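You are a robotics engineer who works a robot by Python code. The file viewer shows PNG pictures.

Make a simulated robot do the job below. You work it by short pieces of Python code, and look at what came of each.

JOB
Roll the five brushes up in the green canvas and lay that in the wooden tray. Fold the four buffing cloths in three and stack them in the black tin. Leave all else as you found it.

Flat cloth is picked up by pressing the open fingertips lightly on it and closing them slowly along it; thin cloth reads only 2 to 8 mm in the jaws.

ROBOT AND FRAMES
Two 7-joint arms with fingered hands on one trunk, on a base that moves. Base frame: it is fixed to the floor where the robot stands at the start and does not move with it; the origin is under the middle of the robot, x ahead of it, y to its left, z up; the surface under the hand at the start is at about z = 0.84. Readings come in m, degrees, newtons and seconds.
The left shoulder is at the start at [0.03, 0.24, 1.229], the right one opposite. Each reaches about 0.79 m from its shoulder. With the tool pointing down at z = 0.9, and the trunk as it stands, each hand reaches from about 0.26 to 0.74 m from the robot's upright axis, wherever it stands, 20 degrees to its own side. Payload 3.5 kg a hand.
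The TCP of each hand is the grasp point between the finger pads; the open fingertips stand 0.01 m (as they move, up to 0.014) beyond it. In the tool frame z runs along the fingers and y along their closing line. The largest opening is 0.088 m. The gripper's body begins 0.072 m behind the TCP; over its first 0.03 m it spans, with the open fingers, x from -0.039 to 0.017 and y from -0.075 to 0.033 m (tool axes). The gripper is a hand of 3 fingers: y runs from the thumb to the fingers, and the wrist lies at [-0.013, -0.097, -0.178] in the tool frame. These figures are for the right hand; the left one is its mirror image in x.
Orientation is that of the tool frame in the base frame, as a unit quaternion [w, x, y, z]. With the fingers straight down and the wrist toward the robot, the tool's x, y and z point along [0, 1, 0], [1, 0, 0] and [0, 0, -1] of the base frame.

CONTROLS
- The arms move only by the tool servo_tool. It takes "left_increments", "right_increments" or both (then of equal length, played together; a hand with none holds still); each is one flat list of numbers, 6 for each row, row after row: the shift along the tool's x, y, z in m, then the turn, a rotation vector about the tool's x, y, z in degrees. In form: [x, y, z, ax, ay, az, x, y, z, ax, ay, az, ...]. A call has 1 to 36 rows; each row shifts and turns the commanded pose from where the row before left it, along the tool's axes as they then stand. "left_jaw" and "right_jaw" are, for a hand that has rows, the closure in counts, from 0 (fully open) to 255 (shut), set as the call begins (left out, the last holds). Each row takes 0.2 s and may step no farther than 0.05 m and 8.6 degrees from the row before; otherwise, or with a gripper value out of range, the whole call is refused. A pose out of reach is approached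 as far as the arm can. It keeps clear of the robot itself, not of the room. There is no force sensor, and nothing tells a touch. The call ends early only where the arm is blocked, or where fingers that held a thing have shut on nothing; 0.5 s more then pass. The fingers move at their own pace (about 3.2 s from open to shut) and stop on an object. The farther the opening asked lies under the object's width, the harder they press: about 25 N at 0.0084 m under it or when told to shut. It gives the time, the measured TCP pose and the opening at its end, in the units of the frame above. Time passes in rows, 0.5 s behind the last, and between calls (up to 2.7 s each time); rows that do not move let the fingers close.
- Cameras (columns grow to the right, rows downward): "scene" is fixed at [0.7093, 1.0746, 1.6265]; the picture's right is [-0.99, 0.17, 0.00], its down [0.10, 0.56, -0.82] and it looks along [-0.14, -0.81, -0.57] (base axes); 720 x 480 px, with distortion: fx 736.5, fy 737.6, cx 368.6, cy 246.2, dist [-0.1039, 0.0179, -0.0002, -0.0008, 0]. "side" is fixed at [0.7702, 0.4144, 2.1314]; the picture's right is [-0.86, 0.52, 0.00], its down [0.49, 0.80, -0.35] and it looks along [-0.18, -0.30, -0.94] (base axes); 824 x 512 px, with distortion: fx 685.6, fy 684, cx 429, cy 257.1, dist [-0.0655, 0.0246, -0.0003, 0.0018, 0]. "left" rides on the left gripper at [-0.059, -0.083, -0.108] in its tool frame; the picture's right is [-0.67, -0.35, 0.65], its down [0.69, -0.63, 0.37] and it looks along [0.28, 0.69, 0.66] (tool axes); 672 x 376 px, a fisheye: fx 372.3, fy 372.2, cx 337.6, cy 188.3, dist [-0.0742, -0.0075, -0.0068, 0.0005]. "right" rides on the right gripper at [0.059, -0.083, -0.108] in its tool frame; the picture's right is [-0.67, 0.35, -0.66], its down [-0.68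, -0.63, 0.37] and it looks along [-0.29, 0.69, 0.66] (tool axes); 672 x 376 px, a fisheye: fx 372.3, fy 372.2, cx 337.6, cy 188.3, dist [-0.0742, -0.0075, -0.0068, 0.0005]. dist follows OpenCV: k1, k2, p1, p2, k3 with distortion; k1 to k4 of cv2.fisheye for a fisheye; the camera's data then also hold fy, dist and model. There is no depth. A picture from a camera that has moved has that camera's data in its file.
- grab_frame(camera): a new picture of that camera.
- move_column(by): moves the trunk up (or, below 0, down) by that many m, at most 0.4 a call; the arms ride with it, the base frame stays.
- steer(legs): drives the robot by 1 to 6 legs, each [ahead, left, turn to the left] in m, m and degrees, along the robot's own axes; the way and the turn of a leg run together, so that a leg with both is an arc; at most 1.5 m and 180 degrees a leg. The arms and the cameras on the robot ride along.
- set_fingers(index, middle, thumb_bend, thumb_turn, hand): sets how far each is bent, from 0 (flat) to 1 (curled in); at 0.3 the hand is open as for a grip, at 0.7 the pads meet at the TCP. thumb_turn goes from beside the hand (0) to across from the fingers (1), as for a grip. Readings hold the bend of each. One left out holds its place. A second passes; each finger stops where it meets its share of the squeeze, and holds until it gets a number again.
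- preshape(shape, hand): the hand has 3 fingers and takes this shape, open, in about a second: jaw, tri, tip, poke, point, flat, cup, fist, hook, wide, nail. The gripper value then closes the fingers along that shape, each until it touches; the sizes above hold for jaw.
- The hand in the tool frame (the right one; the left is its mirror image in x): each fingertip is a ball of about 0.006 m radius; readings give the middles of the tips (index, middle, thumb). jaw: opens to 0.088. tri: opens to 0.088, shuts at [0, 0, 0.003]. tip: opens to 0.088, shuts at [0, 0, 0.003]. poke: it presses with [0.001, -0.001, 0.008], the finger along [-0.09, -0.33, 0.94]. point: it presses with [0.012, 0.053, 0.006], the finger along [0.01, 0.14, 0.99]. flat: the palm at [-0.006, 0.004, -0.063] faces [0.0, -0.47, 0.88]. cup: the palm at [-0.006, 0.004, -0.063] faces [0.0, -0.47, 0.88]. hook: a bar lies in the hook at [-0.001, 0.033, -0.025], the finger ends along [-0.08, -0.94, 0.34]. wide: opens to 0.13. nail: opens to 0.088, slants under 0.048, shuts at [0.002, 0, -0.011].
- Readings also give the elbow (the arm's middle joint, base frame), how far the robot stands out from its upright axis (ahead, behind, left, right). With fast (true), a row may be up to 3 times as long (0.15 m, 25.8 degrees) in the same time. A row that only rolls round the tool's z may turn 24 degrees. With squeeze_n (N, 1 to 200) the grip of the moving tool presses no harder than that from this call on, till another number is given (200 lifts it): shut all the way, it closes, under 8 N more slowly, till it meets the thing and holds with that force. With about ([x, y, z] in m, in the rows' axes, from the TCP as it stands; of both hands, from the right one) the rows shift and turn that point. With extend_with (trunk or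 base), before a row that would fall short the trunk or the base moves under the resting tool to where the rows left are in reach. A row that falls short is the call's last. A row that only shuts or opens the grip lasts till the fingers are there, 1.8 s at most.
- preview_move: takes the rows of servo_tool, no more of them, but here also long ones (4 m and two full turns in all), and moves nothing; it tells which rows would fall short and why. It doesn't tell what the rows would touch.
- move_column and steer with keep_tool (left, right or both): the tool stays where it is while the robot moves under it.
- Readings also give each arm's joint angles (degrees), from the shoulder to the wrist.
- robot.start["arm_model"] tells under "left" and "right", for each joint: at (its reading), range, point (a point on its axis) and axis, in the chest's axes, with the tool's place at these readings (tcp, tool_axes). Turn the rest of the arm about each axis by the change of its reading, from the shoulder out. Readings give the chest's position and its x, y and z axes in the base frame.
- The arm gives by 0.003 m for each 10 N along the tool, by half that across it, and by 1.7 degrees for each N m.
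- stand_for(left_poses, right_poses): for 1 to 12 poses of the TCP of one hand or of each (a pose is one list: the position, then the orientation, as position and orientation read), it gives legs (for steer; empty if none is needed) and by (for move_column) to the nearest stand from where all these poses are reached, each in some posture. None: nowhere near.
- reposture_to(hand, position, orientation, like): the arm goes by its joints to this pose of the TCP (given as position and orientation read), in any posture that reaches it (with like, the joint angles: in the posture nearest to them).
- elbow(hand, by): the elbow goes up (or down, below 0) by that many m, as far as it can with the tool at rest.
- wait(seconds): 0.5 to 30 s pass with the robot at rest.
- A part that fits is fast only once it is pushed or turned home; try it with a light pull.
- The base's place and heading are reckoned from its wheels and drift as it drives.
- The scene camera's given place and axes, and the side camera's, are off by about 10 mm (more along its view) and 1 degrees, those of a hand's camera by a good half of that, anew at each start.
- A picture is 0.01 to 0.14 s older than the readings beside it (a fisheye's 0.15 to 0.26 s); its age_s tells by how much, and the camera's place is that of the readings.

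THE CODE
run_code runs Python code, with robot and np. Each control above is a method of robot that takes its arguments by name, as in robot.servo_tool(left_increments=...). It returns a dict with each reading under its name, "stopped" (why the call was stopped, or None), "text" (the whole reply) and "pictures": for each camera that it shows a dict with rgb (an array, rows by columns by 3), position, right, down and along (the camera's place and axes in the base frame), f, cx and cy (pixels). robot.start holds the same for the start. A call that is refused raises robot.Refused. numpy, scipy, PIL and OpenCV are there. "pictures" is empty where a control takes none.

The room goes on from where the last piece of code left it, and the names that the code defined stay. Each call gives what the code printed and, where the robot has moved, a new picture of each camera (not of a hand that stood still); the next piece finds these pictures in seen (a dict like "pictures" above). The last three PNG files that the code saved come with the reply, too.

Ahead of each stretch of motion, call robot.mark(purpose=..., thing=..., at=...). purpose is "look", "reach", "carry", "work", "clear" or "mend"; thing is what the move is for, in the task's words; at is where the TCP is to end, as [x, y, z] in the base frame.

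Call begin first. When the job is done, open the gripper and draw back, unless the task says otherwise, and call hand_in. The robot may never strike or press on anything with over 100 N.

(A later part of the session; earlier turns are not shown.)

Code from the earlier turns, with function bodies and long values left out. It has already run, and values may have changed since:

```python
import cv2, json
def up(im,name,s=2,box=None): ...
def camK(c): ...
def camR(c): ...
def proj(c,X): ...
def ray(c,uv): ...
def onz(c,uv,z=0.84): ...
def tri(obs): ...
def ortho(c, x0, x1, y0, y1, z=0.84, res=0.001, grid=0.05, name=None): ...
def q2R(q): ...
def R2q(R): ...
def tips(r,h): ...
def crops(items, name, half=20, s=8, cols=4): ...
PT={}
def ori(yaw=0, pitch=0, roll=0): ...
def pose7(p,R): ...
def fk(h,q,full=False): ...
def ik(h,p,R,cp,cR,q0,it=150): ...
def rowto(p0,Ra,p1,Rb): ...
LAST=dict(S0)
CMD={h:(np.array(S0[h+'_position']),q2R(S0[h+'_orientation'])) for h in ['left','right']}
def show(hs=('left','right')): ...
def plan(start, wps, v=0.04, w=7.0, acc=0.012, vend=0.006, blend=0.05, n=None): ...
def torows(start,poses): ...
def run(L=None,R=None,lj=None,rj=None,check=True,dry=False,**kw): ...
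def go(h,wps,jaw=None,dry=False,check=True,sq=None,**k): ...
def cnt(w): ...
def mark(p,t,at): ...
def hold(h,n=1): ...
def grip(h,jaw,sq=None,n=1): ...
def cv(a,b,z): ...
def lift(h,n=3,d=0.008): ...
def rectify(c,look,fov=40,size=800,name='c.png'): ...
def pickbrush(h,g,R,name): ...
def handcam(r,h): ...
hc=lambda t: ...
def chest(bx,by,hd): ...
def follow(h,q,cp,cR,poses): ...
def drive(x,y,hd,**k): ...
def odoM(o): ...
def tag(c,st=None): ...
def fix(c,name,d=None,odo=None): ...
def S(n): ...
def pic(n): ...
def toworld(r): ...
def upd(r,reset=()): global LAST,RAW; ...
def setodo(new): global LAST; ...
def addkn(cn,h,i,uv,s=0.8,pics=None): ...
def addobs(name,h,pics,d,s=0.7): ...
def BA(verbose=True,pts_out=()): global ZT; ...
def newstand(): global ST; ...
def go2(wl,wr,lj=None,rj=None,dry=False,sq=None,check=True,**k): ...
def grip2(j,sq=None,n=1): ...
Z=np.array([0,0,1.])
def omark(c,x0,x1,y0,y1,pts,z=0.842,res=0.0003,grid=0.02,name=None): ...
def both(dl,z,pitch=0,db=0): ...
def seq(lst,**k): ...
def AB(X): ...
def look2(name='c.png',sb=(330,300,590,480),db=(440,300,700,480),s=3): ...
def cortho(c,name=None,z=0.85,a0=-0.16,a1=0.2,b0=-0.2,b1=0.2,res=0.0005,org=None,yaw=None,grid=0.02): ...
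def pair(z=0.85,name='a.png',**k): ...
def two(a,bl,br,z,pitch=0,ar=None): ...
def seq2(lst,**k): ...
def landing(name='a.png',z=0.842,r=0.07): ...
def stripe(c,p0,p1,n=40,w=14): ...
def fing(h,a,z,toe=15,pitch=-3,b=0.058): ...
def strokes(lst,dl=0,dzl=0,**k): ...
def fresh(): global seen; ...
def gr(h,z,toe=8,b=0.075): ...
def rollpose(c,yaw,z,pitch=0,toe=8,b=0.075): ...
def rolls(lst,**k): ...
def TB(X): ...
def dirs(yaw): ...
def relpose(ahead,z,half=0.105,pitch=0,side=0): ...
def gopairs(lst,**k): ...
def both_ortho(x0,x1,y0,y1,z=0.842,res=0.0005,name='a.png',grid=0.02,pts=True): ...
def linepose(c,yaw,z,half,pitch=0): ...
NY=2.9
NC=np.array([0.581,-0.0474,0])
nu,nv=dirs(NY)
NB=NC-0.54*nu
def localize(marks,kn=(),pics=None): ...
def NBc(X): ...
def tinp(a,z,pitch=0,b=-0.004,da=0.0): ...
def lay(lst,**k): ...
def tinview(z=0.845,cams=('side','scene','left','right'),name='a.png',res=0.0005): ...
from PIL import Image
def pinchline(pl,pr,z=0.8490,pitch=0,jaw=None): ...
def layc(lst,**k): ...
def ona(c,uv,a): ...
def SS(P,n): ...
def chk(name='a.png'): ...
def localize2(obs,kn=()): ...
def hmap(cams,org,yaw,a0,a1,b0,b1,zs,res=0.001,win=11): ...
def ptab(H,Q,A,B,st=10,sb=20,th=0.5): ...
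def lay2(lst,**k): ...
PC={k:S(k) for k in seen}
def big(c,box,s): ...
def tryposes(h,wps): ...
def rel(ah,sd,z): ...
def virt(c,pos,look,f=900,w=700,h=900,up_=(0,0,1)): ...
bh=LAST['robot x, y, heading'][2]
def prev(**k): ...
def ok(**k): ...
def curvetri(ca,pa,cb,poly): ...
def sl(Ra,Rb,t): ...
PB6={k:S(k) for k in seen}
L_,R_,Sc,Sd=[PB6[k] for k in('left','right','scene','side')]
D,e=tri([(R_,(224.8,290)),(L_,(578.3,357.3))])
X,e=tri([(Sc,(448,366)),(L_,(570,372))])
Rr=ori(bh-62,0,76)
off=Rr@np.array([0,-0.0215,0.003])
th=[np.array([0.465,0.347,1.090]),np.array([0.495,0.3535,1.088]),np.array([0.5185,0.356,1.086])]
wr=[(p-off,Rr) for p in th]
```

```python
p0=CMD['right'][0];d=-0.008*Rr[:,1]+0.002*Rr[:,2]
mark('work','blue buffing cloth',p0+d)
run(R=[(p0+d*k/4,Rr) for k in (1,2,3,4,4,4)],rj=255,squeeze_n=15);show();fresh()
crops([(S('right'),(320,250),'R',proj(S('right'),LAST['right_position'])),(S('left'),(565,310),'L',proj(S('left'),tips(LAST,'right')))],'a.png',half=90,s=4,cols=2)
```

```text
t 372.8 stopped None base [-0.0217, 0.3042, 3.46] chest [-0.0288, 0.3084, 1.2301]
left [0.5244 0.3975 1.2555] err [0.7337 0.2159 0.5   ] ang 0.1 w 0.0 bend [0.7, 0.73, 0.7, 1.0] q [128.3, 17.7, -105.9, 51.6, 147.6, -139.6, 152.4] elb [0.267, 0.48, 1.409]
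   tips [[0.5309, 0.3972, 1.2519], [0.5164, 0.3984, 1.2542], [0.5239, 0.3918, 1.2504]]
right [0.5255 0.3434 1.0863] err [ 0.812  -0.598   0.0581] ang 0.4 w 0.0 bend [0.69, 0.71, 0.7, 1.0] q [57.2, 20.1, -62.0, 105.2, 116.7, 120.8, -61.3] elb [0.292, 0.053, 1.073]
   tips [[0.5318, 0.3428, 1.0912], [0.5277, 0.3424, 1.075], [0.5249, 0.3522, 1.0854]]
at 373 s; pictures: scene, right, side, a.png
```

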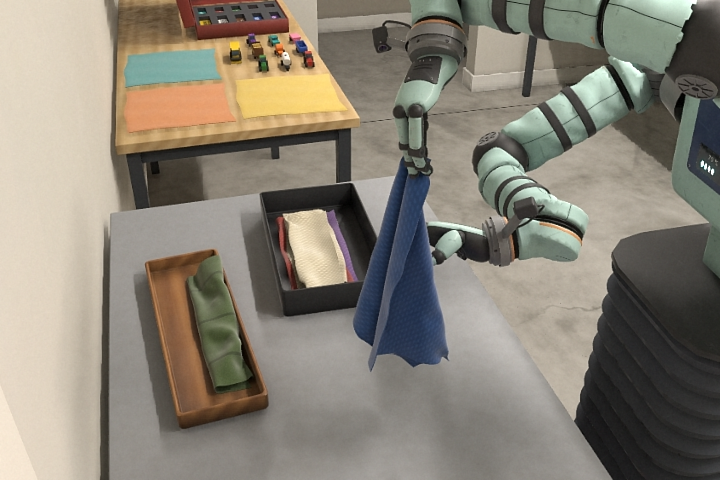

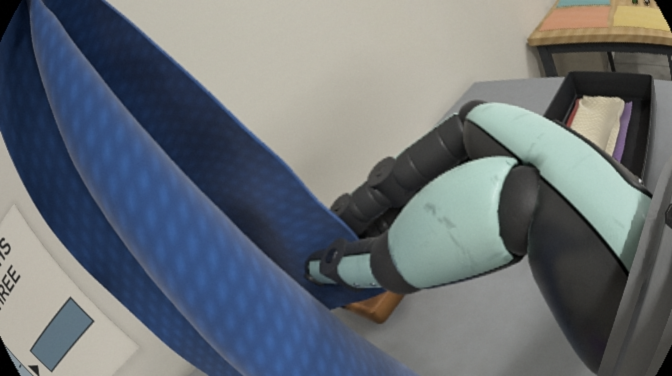

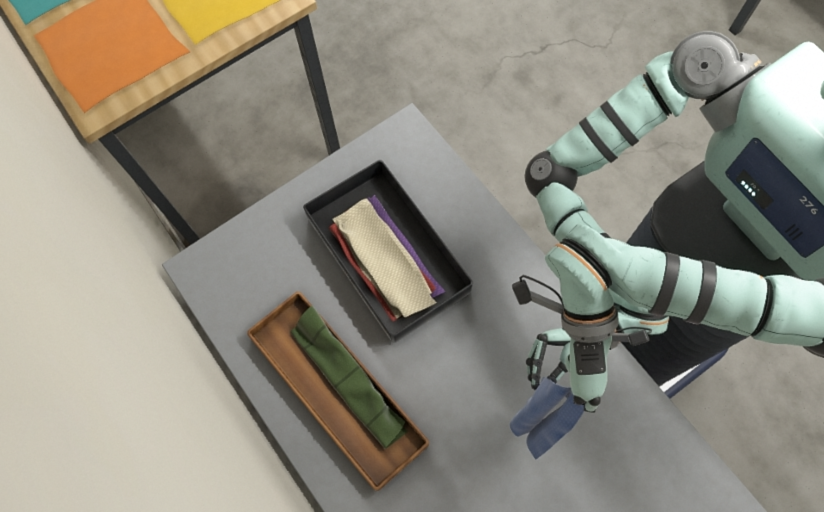

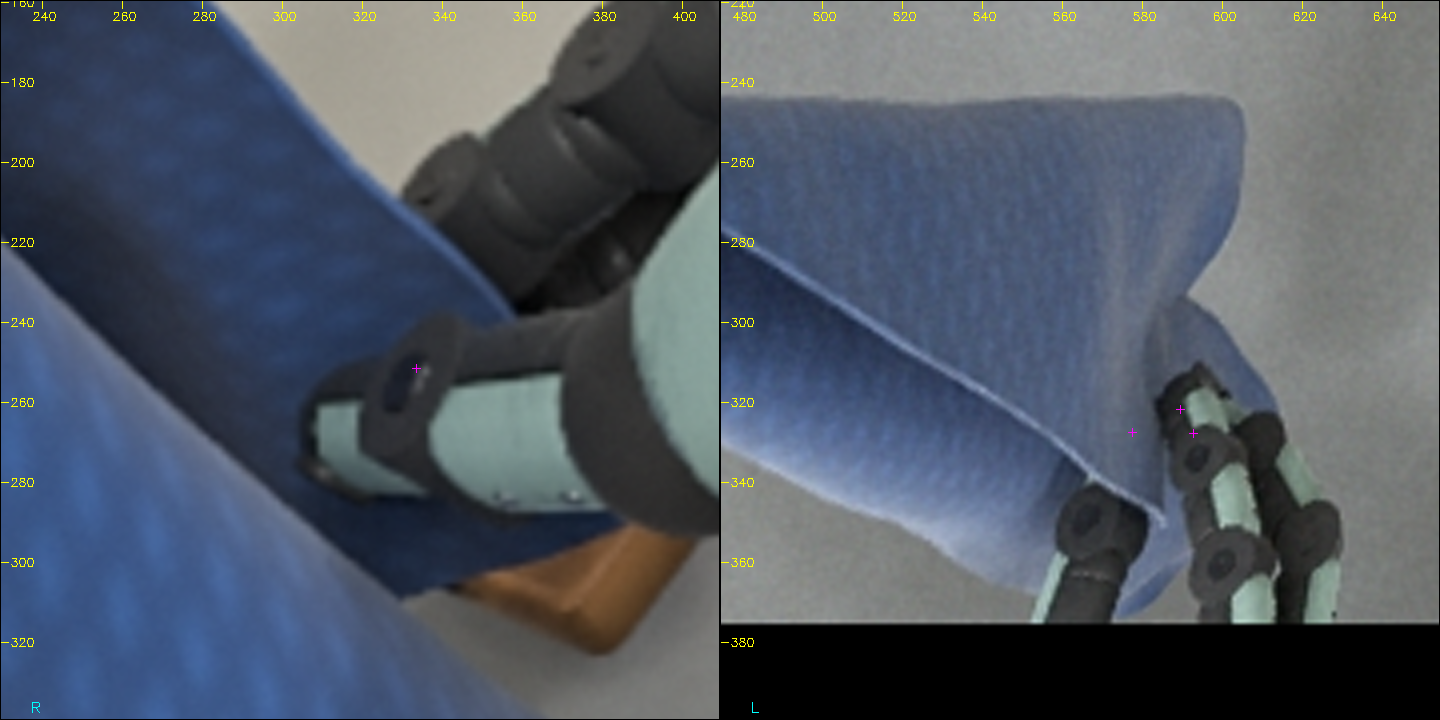

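```python
l1,r1=relpose(0.52,1.185,0.100)
for name,wr in [('direct',[r1]),('via1',[(rel(0.53,-0.05,1.11),ori(bh-20,0,60)),r1]),('via2',[(rel(0.53,-0.05,1.10),ori(bh-5,0,70)),r1]),('via3',[(rel(0.53,-0.05,1.11),ori(bh-30,0,40)),r1])]:
    n=24;kw=dict(v=0.016,acc=0.002,vend=0.001,blend=0.03)
    Lp=plan(CMD['left'],[l1],n=n,**kw);Rp=plan(CMD['right'],wr,n=n,**kw)
    o,t=ok(left=Lp,right=Rp);print(name,t[:250].split('\nleft fing')[0])
    print('  dist',np.round([np.linalg.norm(a[0]-b[0]) for a,b in zip(Lp,Rp)][::3],3),[np.linalg.norm(np.array(torows(CMD[h],P_)).reshape(-1,6)[:,3:],axis=1).max().round(1) for h,P_ in(('left',Lp),('right',Rp))])
```

```text
direct right hand would fall short: row 20, 21, 22 (row 20: joint 5, 7 at its end (1 is at the shoulder); short by 0.006 m and 3.0 degrees; another posture of the arm reaches the last pose; with extend_with the robot looks for a place from which the rows ar
  dist [0.176 0.169 0.159 0.152 0.155 0.169 0.186 0.197] [np.float64(4.4), np.float64(6.0)]
via1 right hand would fall short: row 19, 20, 21 (row 19: joint 5, 7 at its end (1 is at the shoulder); short by 0.009 m and 5.0 degrees; another posture of the arm reaches the last pose; with extend_with the robot looks for a place from which the rows ar
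  dist [0.176 0.173 0.169 0.17  0.169 0.176 0.188 0.197] [np.float64(4.4), np.float64(6.5)]
via2 right hand would fall short: row 17, 18, 19, 20, 21, 22 (row 17: joint 3, 5 at its end (1 is at the shoulder); short by 0.012 m and 8.0 degrees; another posture of the arm reaches the last pose; with extend_with the robot looks for a place from which
  dist [0.177 0.174 0.173 0.176 0.173 0.176 0.187 0.197] [np.float64(4.4), np.float64(7.4)]
via3 right hand would fall short: row 20, 21, 22 (row 20: joint 5, 7 at its end (1 is at the shoulder); short by 0.008 m and 4.0 degrees; another posture of the arm reaches the last pose; with extend_with the robot looks for a place from which the rows ar
  dist [0.176 0.173 0.168 0.168 0.168 0.174 0.187 0.197] [np.float64(4.4), np.float64(6.1)]
at 375 s; pictures: scene, side
```

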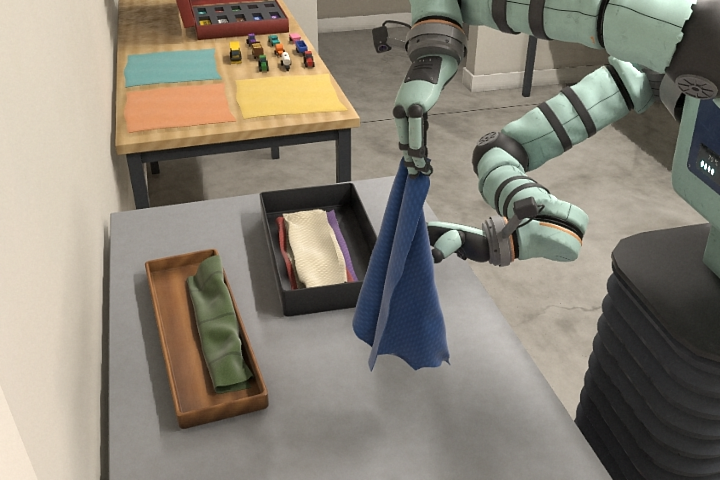

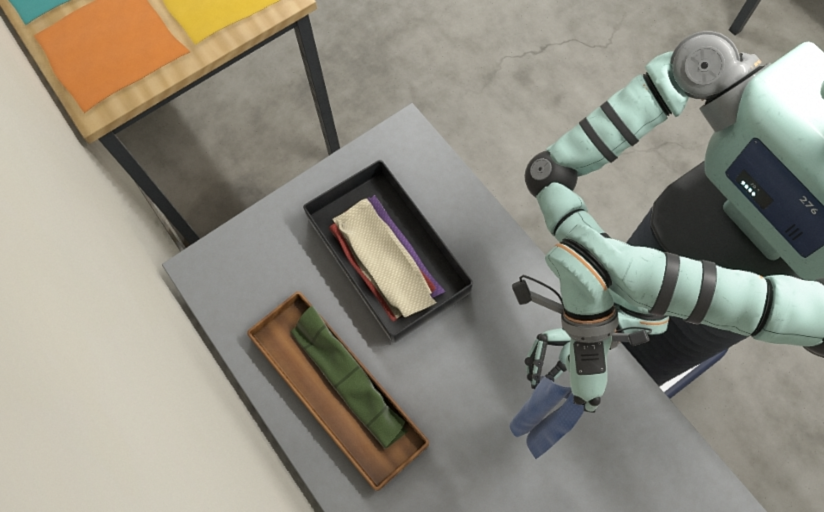

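```python
good=[]
for yw_ in (-25,-10,5):
  for ro in (70,80,90,100,110):
    for pv in [(0.53,-0.03,1.10),(0.53,-0.06,1.10),(0.49,-0.03,1.10)]:
      wr=[(rel(*pv),ori(bh+yw_,0,ro)),r1]
      n=28;kw=dict(v=0.016,acc=0.002,vend=0.001,blend=0.02)
      Rp=plan(CMD['right'],wr,n=n,**kw)
      o,t=ok(right=Rp)
      if o: good.append((yw_,ro,pv))
print(good)
```

```text
[(5, 70, (0.53, -0.03, 1.1)), (5, 70, (0.53, -0.06, 1.1)), (5, 80, (0.53, -0.03, 1.1)), (5, 80, (0.53, -0.06, 1.1)), (5, 90, (0.53, -0.03, 1.1)), (5, 90, (0.53, -0.06, 1.1)), (5, 100, (0.53, -0.03, 1.1)), (5, 100, (0.53, -0.06, 1.1)), (5, 100, (0.49, -0.03, 1.1)), (5, 110, (0.53, -0.03, 1.1)), (5, 110, (0.53, -0.06, 1.1)), (5, 110, (0.49, -0.03, 1.1))]
at 375 s; pictures: scene, side
```

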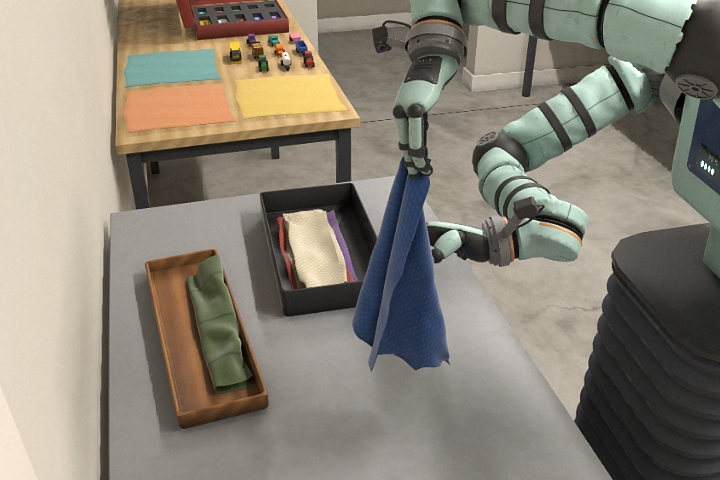

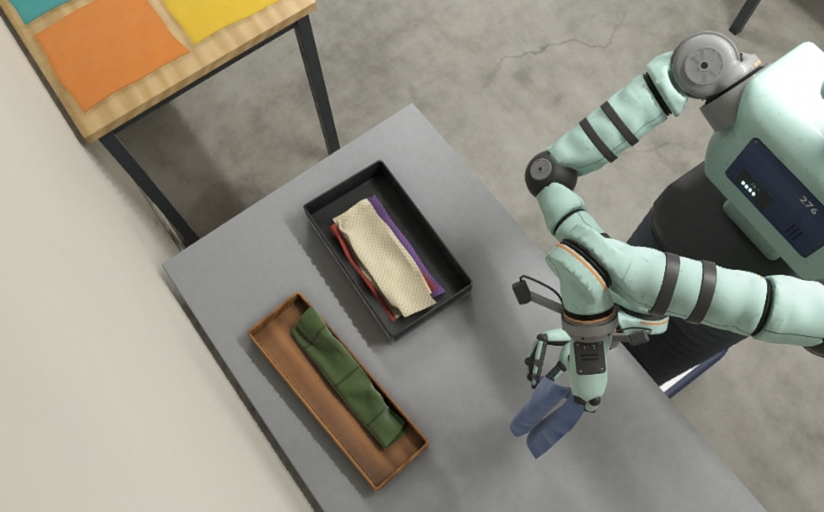

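```python
wr=[(rel(0.53,-0.05,1.10),ori(bh+7,0,78)),r1]
n=30;kw=dict(v=0.016,acc=0.003,vend=0.001,blend=0.02)
Lp=plan(CMD['left'],[l1],n=n,**kw);Rp=plan(CMD['right'],wr,n=n,**kw)
o,t=ok(left=Lp,right=Rp);print(t[:250].split('\nleft fing')[0])
mx=[np.linalg.norm(np.array(torows(CMD[h],P_)).reshape(-1,6)[:,3:],axis=1).max().round(1) for h,P_ in(('left',Lp),('right',Rp))]
print('  dist',np.round([np.linalg.norm(a[0]-b[0]) for a,b in zip(Lp,Rp)][::3],3),mx)
if o and max(mx)<8.5:
    mark('work','blue buffing cloth',r1[0])
    run(L=Lp,R=Rp);show()
```

```text
every row is in reach
  dist [0.177 0.175 0.174 0.174 0.176 0.174 0.173 0.179 0.189 0.198] [np.float64(3.1), np.float64(6.0)]
t 382.1 stopped None base [-0.0217, 0.3042, 3.46] chest [-0.029, 0.3093, 1.2297]
left [0.4914 0.4365 1.1854] err [0.093  1.0794 0.4   ] ang 0.2 w 0.0 bend [0.7, 0.73, 0.7, 1.0] q [99.9, 54.6, -70.5, 104.2, 102.7, -100.5, 103.8] elb [0.263, 0.698, 1.333]
   tips [[0.4942, 0.4302, 1.1824], [0.4874, 0.4431, 1.1826], [0.4862, 0.4359, 1.1823]]
right [0.5038 0.2362 1.1846] err [ 0.4027  0.4548 -0.4   ] ang 0.3 w 0.0 bend [0.66, 0.71, 0.7, 1.0] q [149.3, 42.1, -140.4, 104.0, 116.7, -39.0, 83.1] elb [0.212, 0.056, 1.505]
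   tips [[0.5095, 0.2429, 1.1801], [0.5075, 0.2277, 1.1805], [0.5009, 0.2369, 1.1818]]
at 382 s; pictures: scene, right, left, side
```

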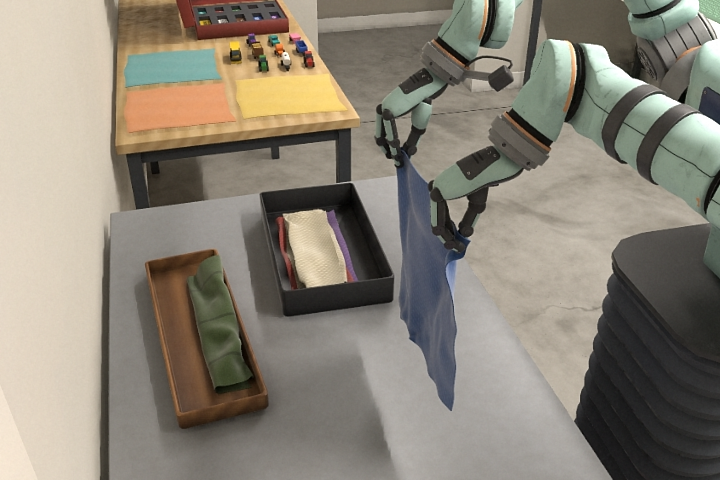

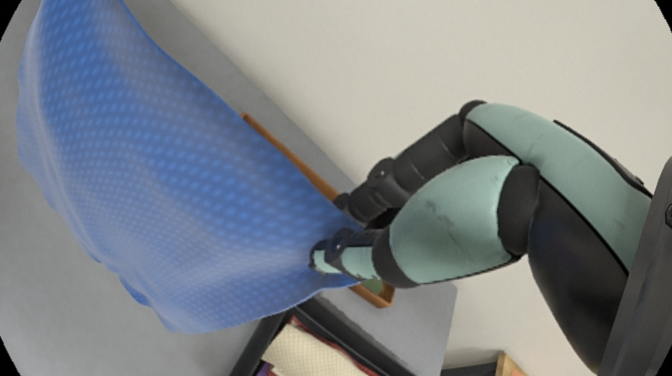

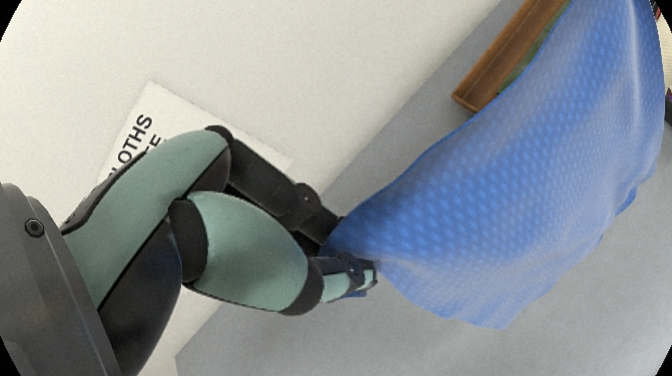

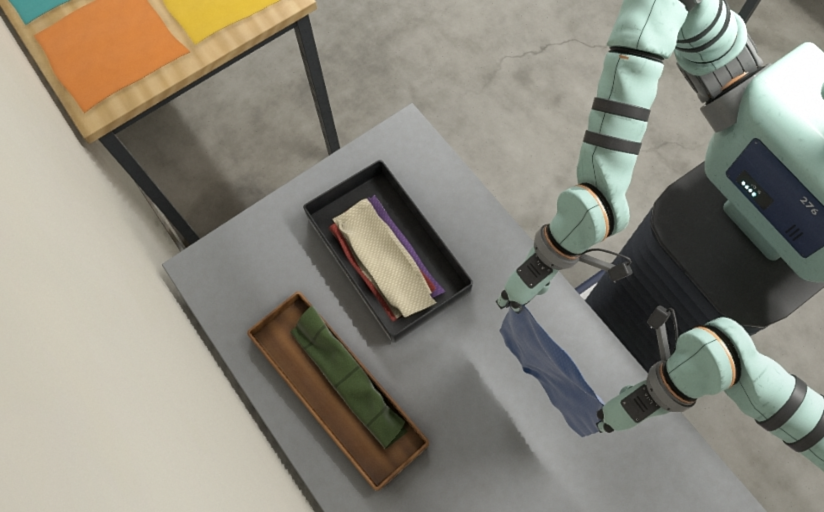

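```python
fresh();PB7={k:S(k) for k in seen};L_,R_,Sc,Sd=[PB7[k] for k in('left','right','scene','side')]
crops([(Sc,(430,280),'sc'),(Sd,(550,370),'sd')],'a.png',half=140,s=3,cols=2)
def vortho(c,ah,s0=-0.17,s1=0.17,z0=0.88,z1=1.23,res=0.0005):
    bx,by,bh=LAST['robot x, y, heading'];u,v=dirs(bh)
    Zs,Ss=np.meshgrid(np.arange(z1,z0,-res),np.arange(s1,s0,-res),indexing='ij')
    X=np.array([bx,by,0])+ah*u+Ss.reshape(-1,1)*v+Zs.reshape(-1,1)*Z
    uv=proj(c,X).reshape(Zs.shape+(2,)).astype(np.float32);return cv2.remap(np.ascontiguousarray(c['rgb']),uv[...,0],uv[...,1],cv2.INTER_CUBIC)
Image.fromarray(np.hstack([vortho(c,0.52) for c in (L_,R_,Sc)])).save('b.png')
crops([(L_,(500,325),'L'),(R_,(25,160),'R'),(Sc,(450,405),'sc'),(R_,(172,328),'R'),(L_,(650,175),'L'),(Sc,(402,318),'sc')],'c.png',half=30,s=7,cols=3)
```

```text
at 382 s; pictures: a.png, c.png
```

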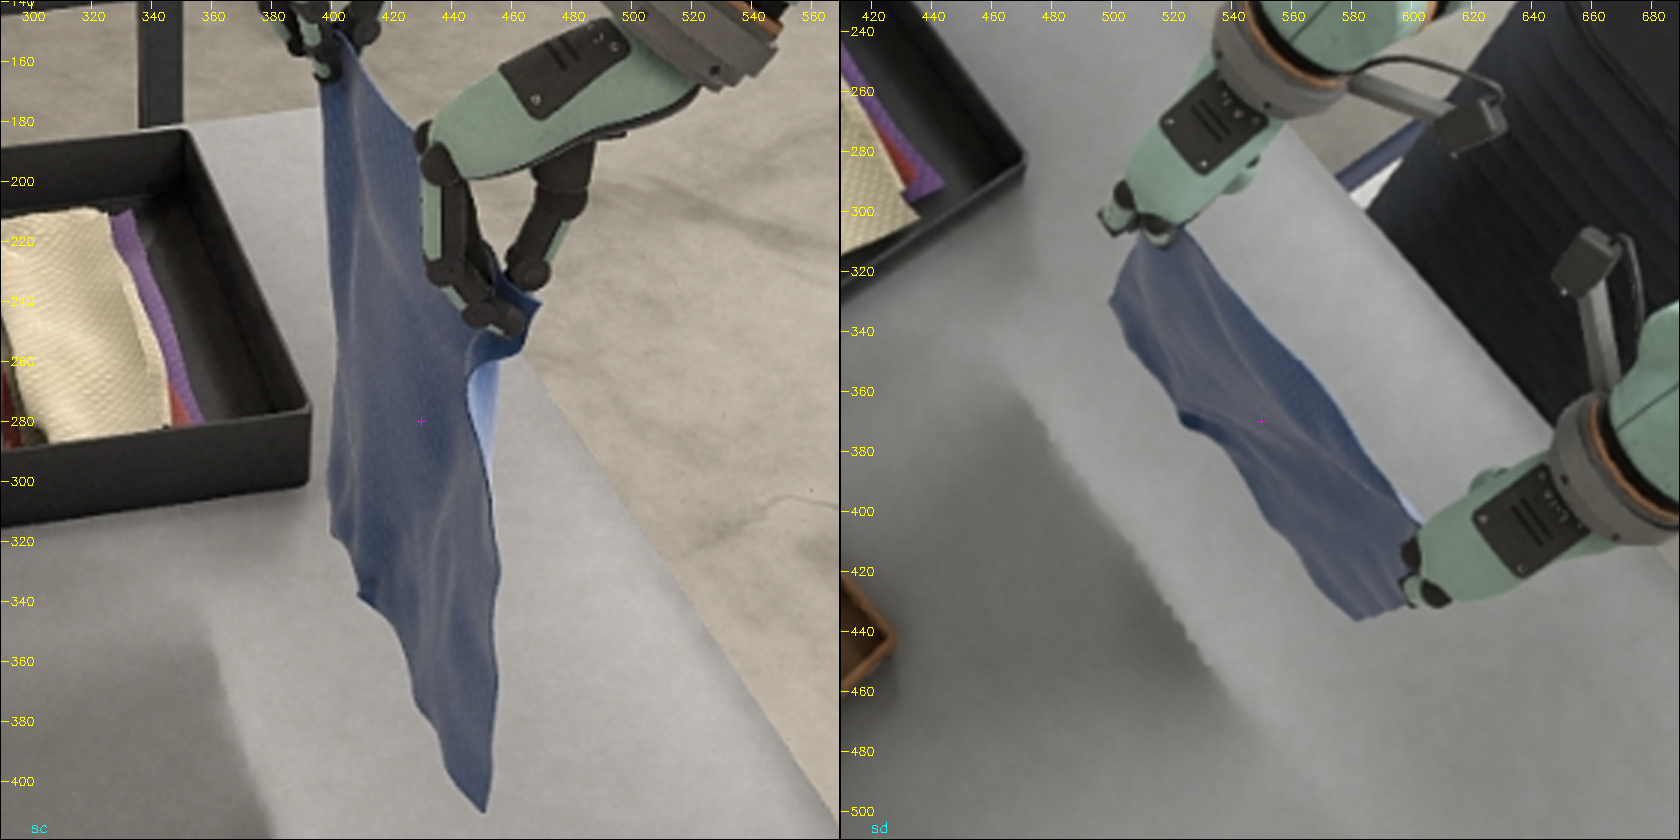

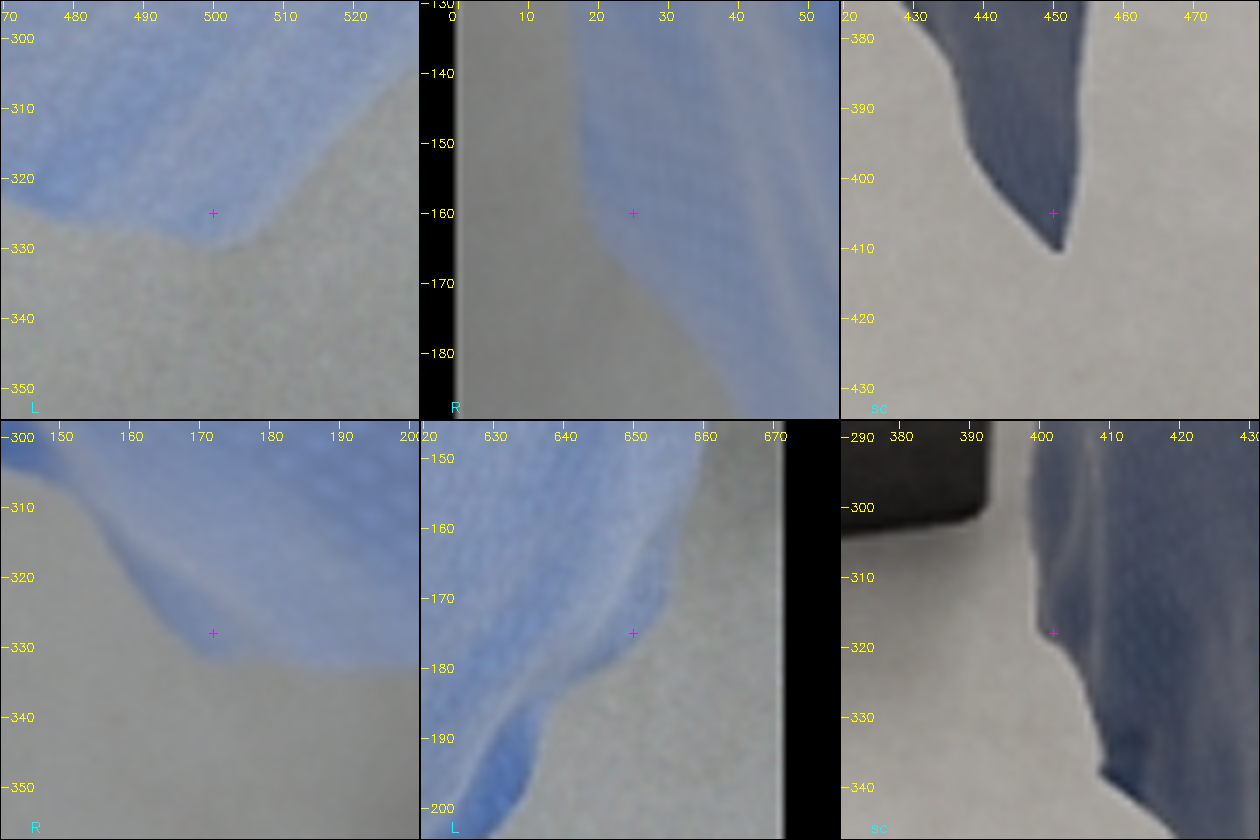

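```python
def relc(X):
    bx,by,bh=LAST['robot x, y, heading'];u,v=dirs(bh);d=X-np.array([bx,by,0]);return np.array([d@u,d@v,X[2]]).round(4)
for nm,ob in [('bl',[(Sc,(451,410.7)),(Sd,(582,436.5)),(L_,(501,330.3))]),('br',[(Sc,(400,318)),(Sd,(499.5,331)),(R_,(170,331.5))]),('notch',[(Sc,(409,338)),(Sd,(523,371))])]:
    X,e=tri(ob);print(nm,relc(X),np.round(e,4))
print(relc(LAST['left_position']),relc(LAST['right_position']))
Image.fromarray(np.hstack([vortho(c,0.52) for c in (L_,R_)])).save('b.png')
path=[(0.51,1.14),(0.60,1.05),(0.51,0.97),(0.60,0.89),(0.51,1.0)]
print(prev(left=[relpose(a,z,0.105)[0] for a,z in path],right=[relpose(a,z,0.105)[1] for a,z in path])[:400])
```

```text
bl [0.5095 0.1165 0.9394] [0.0004 0.0015 0.0012]
br [ 0.5082 -0.1209  0.9003] [0.0027 0.004  0.0042]
notch [ 0.5207 -0.0346  0.9324] [0.0009 0.0009]
[0.5202 0.1011 1.1854] [ 0.5204 -0.0996  1.1846]
every row is in reach
left fingertips at the last pose, as now bent (base frame): [[0.491, 0.476, 0.997], [0.485, 0.488, 0.997], [0.484, 0.48, 0.997]]
right fingertips at the last pose, as now bent (base frame): [[0.517, 0.279, 0.995], [0.515, 0.264, 0.995], [0.508, 0.273, 0.996]]
at 382 s; pictures: scene, side, b.png
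```

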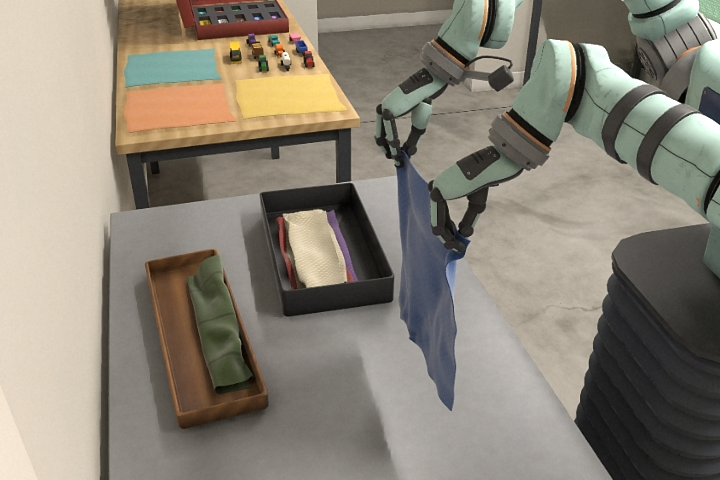

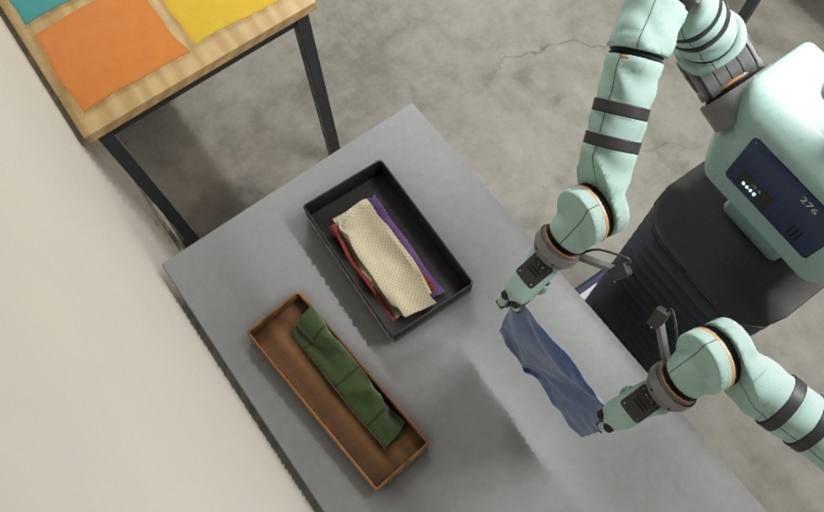

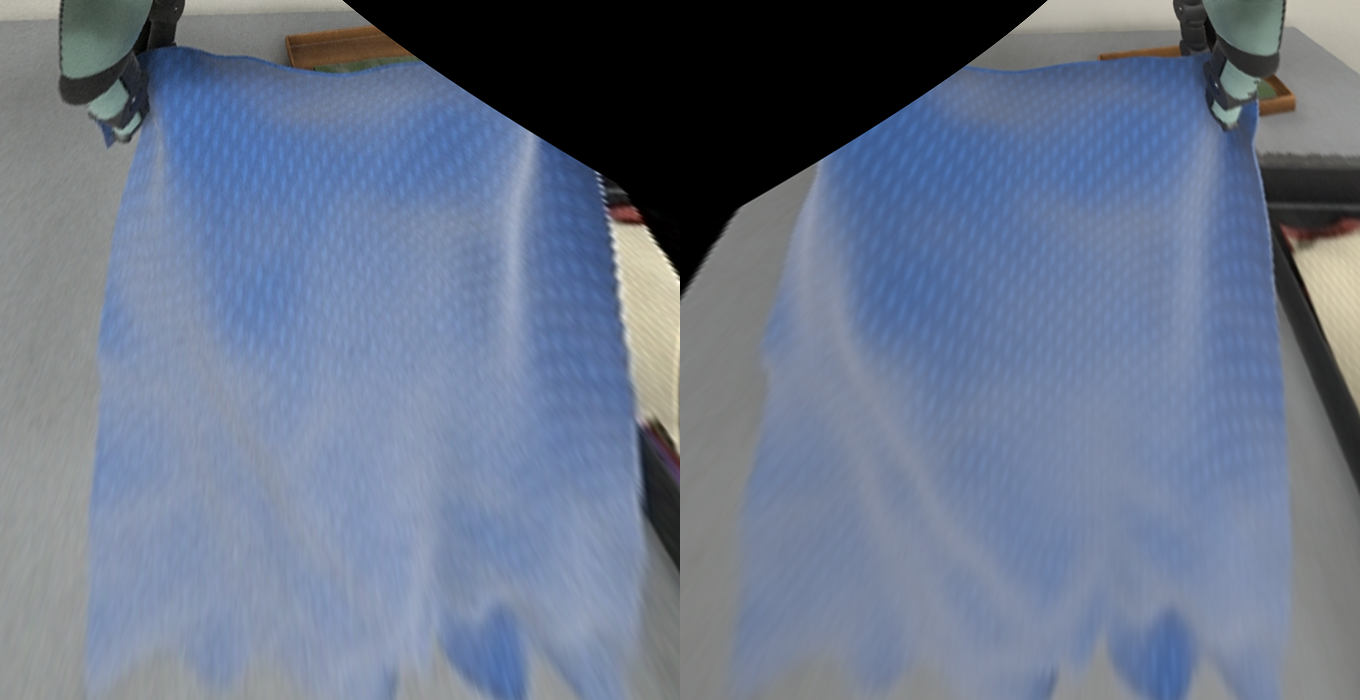

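```python
X,e=tri([(Sc,(400,318)),(Sd,(499.5,331))]);print(relc(X),np.round(e,4))
mark('carry','blue buffing cloth',[0.555,0.05,1.185])
newstand();r=drive(NB[0],NB[1],NY);show()
H,Q,A,B,C=hmap([PC['left'],PC['right']],NC,NY,-0.05,0.07,-0.12,0.14,np.arange(0.857,0.890,0.001),win=22);ptab(H,Q,A,B)
```

```text
[ 0.5048 -0.1232  0.8949] [0.0017 0.0017]
t 385.1 stopped None base [0.0406, -0.0645, 2.96] chest [0.033, -0.0678, 1.2298]
left [0.5542 0.0561 1.1849] err [0. 0. 0.] ang 0.0 w 0.0 bend [0.7, 0.73, 0.7, 1.0] q [99.9, 54.4, -70.6, 104.2, 102.6, -100.4, 103.9] elb [0.326, 0.32, 1.333]
   tips [[0.557, 0.0498, 1.1819], [0.5503, 0.0627, 1.1821], [0.549, 0.0555, 1.1818]]
right [ 0.5654 -0.1433  1.1844] err [0. 0. 0.] ang 0.0 w 0.0 bend [0.66, 0.71, 0.7, 1.0] q [149.3, 42.0, -140.4, 103.9, 116.8, -39.0, 83.1] elb [0.272, -0.321, 1.505]
   tips [[0.5712, -0.1367, 1.1799], [0.5691, -0.1518, 1.1803], [0.5626, -0.1426, 1.1816]]
      140  120  100   80   60   40   20    0  -20  -40  -60  -80 -100
  70   23   17   21   22   22   21   21   21   16   19   20   25   26
  60   23   21   26   26   26   22   26   26   25   21   21   30   28
  50   24   23   27   27   27   28   28   26   25   25   29   31   29
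  40   23   24   28   27   27   28   27   46   44   24   30   32   27
  30   22   22   27   47   24   26   47   47   45   45   45   21   25
  20   21   21   19   47   46   24   47   19   16   16   16   18   23
  10   21   21   18   18   20   22   21   17   16   15   16   17   22
   0   22   23   19   19   19   21   20   18   38   38   40   18   22
 -10   25   27   22   21   21   21   21   20   20   21   20   21   23
 -20   27   28   25   24   24   24   24   24   23   22   23   24   23
 -30   29   14   16   26   25   25   24   23   23   22   23   23   17
 -40   14   14   14   14   16   17   19   19   19   19   19   16   16
at 385 s; pictures: scene, right, left, side
```

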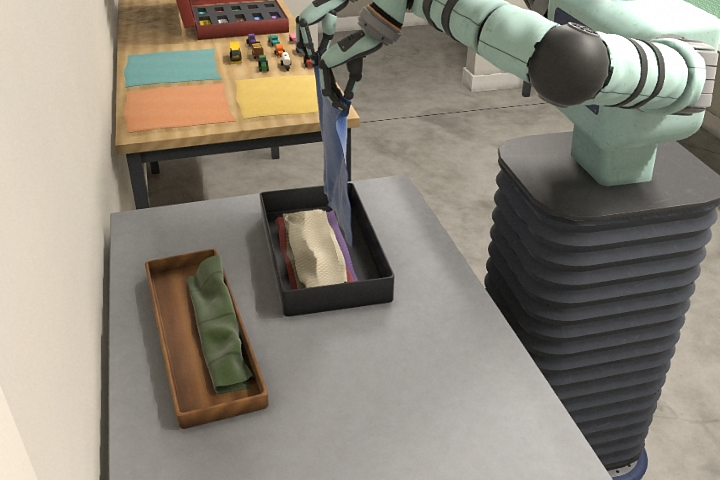

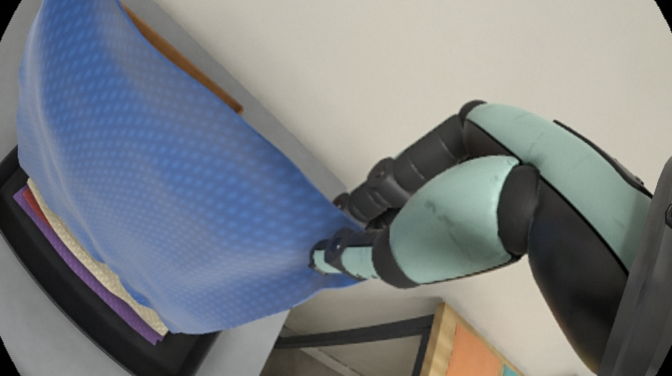

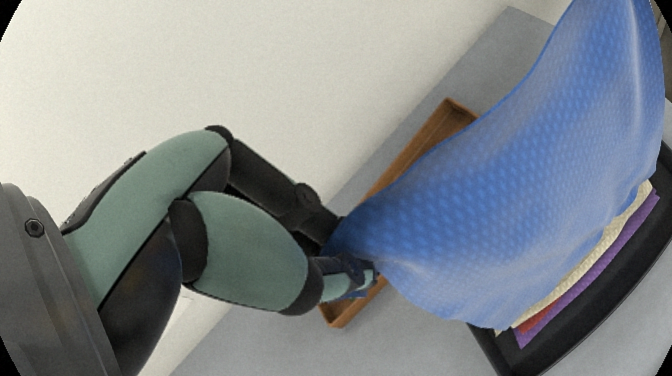

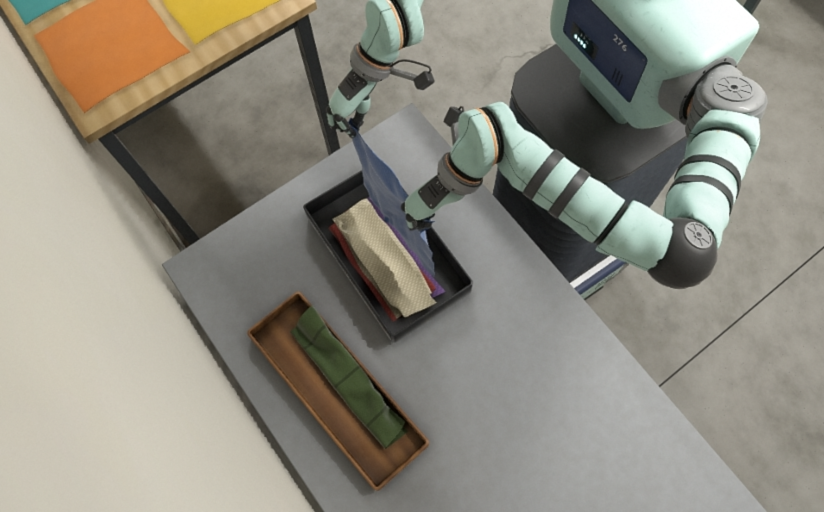

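```python
fresh();L_,R_,Sc,Sd=S('left'),S('right'),S('scene'),S('side')
its=[]
for c,n in((L_,'L'),(R_,'R')):
    for k in('pnl','pnr'): its.append((c,proj(c,PT[k])[0],n+' '+k))
its.append((L_,proj(L_,PT['tab_fr'])[0],'tab_fr'))
for h in ['left','right']:
    tp=proj(Sd,tips(LAST,h));its.append((Sd,tp.mean(0),'side '+h,tp))
tp=proj(Sc,tips(LAST,'left'));its.append((Sc,tp.mean(0),'sc left',tp))
crops(its,'a.png',half=20,s=9,cols=4)
crops([(Sc,(338,215),'sc'),(Sd,(385,195),'sd'),(Sd,(425,255),'sd')],'b.png',half=40,s=7,cols=3)
```

```text
at 386 s; pictures: a.png, b.png
```

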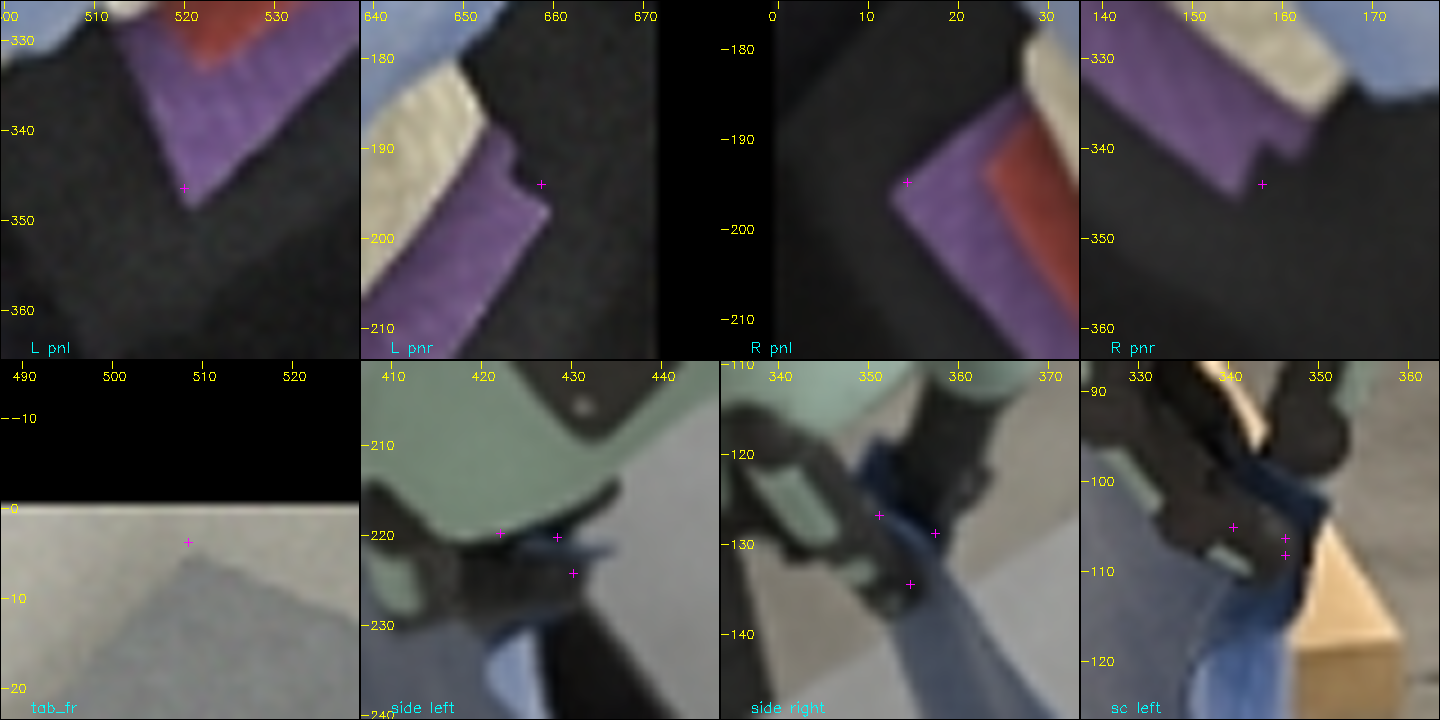

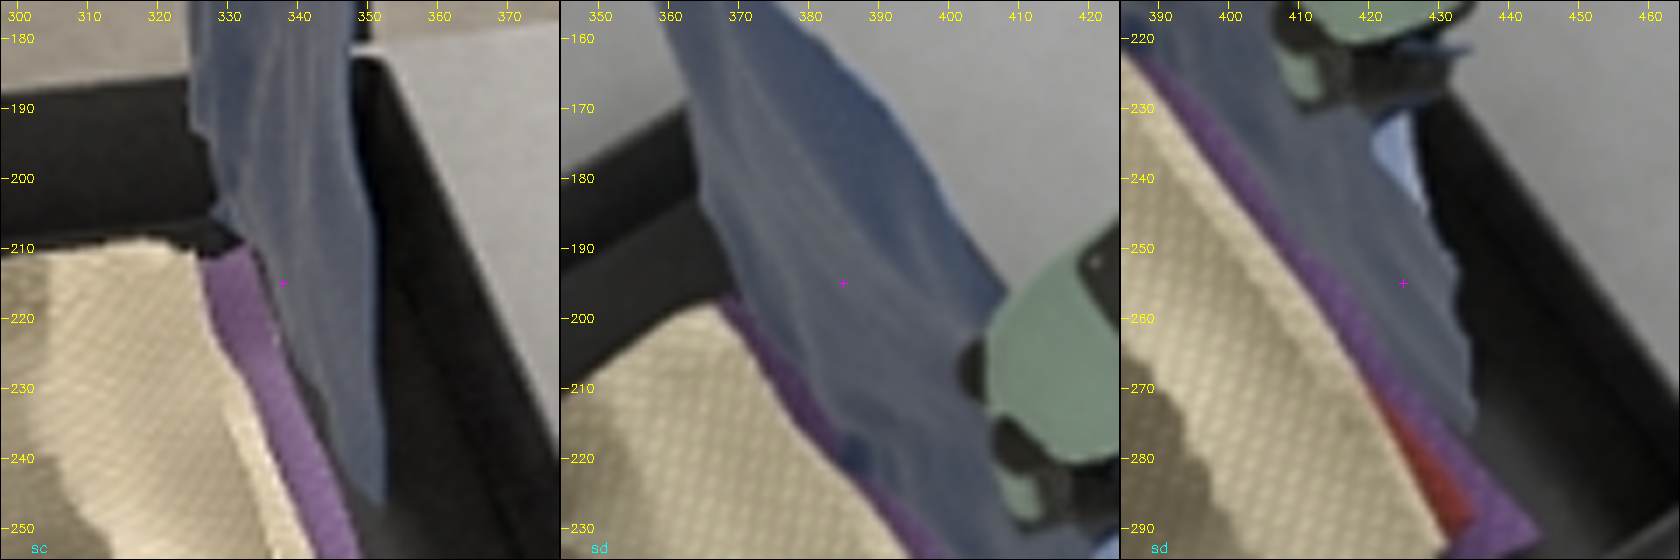

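```python
fresh()
obs=[[('left',(521,349)),('right',(12,196.5)),('side',(445.3,290.5))]]
localize(marks=[('left',PT['pnl'],(521,349)),('right',PT['pnl'],(12,196.5)),('left',PT['pnr'],(659.7,197)),('right',PT['pnr'],(155,345.7)),('left',PT['tab_fr'],(508.7,5))])
L_,R_,Sc,Sd=S('left'),S('right'),S('scene'),S('side')
for nm,ob in [('bl',[(Sc,(352,247.5)),(Sd,(435,277))]),('br',[(Sc,(324.8,193)),(Sd,(364.5,183.5))]),('notch',[(Sc,(327.5,205)),(Sd,(385,222))])]:
    X,e=tri(ob);print(nm,NBc(X),np.round(e,4))
print(NBc(LAST['left_position']),NBc(LAST['right_position']))
```

```text
res [-0.2  0.6 -0.  -0.2  0.1 -0.3  0.4 -0.   0.3 -0.1] base [0.0406, -0.0645, 2.96] -> [0.0445, -0.0644, 2.83]
bl [[-0.0323  0.1184  0.9361]] [0.0003 0.0003]
br [[-0.0349 -0.1397  0.8936]] [0.0021 0.0021]
notch [[-0.0178 -0.029   0.9329]] [0.0005 0.0005]
[[-0.0175  0.1034  1.1849]] [[-0.0168 -0.0963  1.1844]]
at 386 s; pictures: none, as the robot has not moved
```

```python
l,r,sc,sd=[PB7[k] for k in('left','right','scene','side')]
B7=np.array([-0.0217,0.3042,0]);u7,v7=dirs(3.46)
rc=lambda X:np.array([(X-B7)@u7,(X-B7)@v7,X[2]]).round(4)
its=[]
d=ray(r,(170,331.5))[0];Xs=np.array([r['position']+d*(z-r['position'][2])/d[2] for z in (0.96,0.95,0.94,0.93,0.92,0.91,0.90)])
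print([rc(X) for X in Xs])
for c,n in((l,'L'),(sc,'sc'),(sd,'sd')):
    P_=proj(c,Xs);its.append((c,P_.mean(0),n,P_))
crops(its,'a.png',half=26,s=10,cols=3)
```

```text
[array([ 0.5007, -0.1097,  0.96  ]), array([ 0.5027, -0.1117,  0.95  ]), array([ 0.5046, -0.1137,  0.94  ]), array([ 0.5066, -0.1157,  0.93  ]), array([ 0.5086, -0.1177,  0.92  ]), array([ 0.5105, -0.1197,  0.91  ]), array([ 0.5125, -0.1217,  0.9   ])]
at 386 s; pictures: a.png
```

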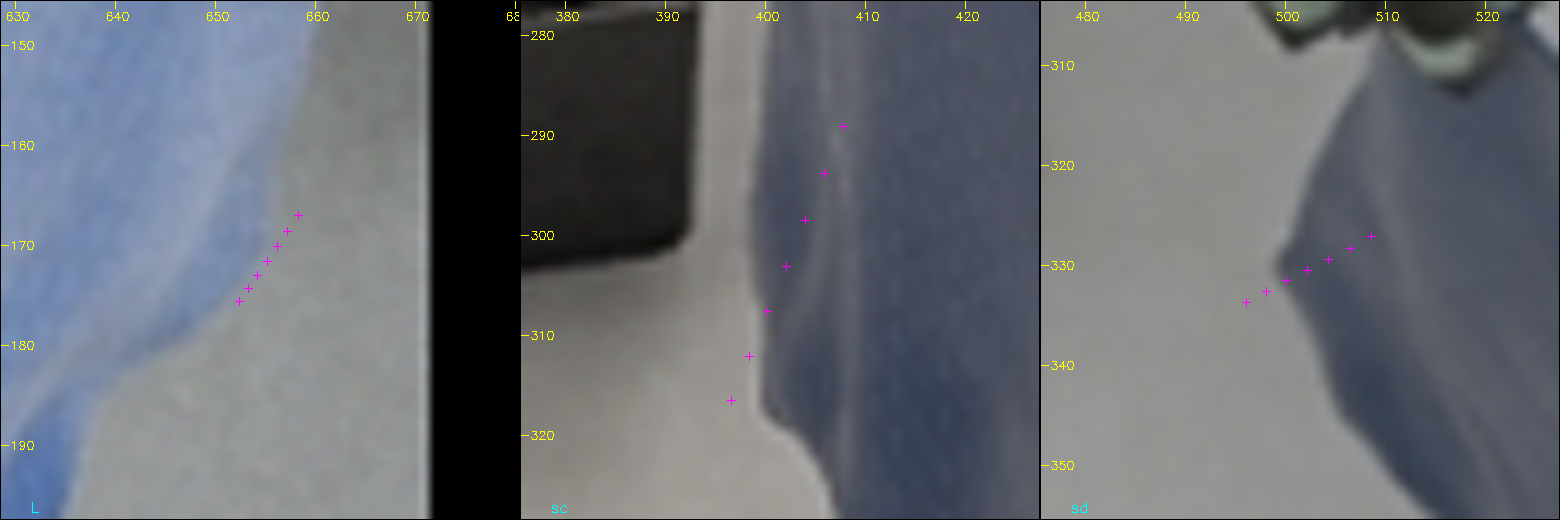

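```python
HALF=0.103;BB=0.006;ROL,ROR=15,3
def poses3(lst):
    out=[]
    for (al,zl),(ar,zr),p in lst:
        h=np.sqrt(HALF**2-((al-ar)/2)**2-((zl-zr)/2)**2)
        f=lambda a,z,s:np.r_[(NC+a*nu+(BB+s*h)*nv)[:2],z]
        out.append(((f(al,zl,1),ori(NY,p,ROL)),(f(ar,zr,-1),ori(NY,p,ROR))))
    return out
full=poses3([((0.060,1.143),(0.060,1.150),0),((-0.045,1.035),(-0.045,1.04),0),((0.065,0.955),(0.065,0.96),0),((-0.01,0.90),(-0.01,0.90),30),((-0.05,0.91),(-0.05,0.91),30),((-0.1,1.05),(-0.1,1.05),15)])
print(prev(left=[x[0] for x in full],right=[x[1] for x in full])[:300])
mark('carry','blue buffing cloth',full[0][0][0])
gopairs(poses3([((0.03,1.175),(0.03,1.178),0),((0.060,1.143),(0.060,1.150),0)]),v=0.010,acc=0.0015,vend=0.001,blend=0.03);show()
```

```text
every row is in reach
left fingertips at the last pose, as now bent (base frame): [[0.5, 0.095, 1.046], [0.494, 0.108, 1.048], [0.493, 0.1, 1.046]]
right fingertips at the last pose, as now bent (base frame): [[0.524, -0.099, 1.048], [0.523, -0.114, 1.046], [0.516, -0.105, 1.046]]
t 389.2 stopped None base [0.0444, -0.0643, 2.83] chest [0.0375, -0.0669, 1.2297]
left [0.6356 0.0652 1.1429] err [ 0.1685  0.7634 -0.1   ] ang 0.2 w 0.0 bend [0.7, 0.73, 0.7, 1.0] q [98.9, 40.6, -76.2, 82.3, 94.0, -102.9, 90.6] elb [0.366, 0.258, 1.308]
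   tips [[0.6383, 0.0599, 1.1384], [0.6324, 0.0722, 1.143], [0.6305, 0.0643, 1.1394]]
right [ 0.6455 -0.1405  1.1503] err [-0.2977  0.6908  0.3   ] ang 0.2 w 0.0 bend [0.66, 0.71, 0.7, 1.0] q [127.8, 44.7, -123.6, 86.6, 111.3, -48.0, 79.2] elb [0.345, -0.348, 1.43]
   tips [[0.6513, -0.1337, 1.1461], [0.6492, -0.1488, 1.1458], [0.6427, -0.1396, 1.1476]]
at 389 s; pictures: scene, right, left, side
```

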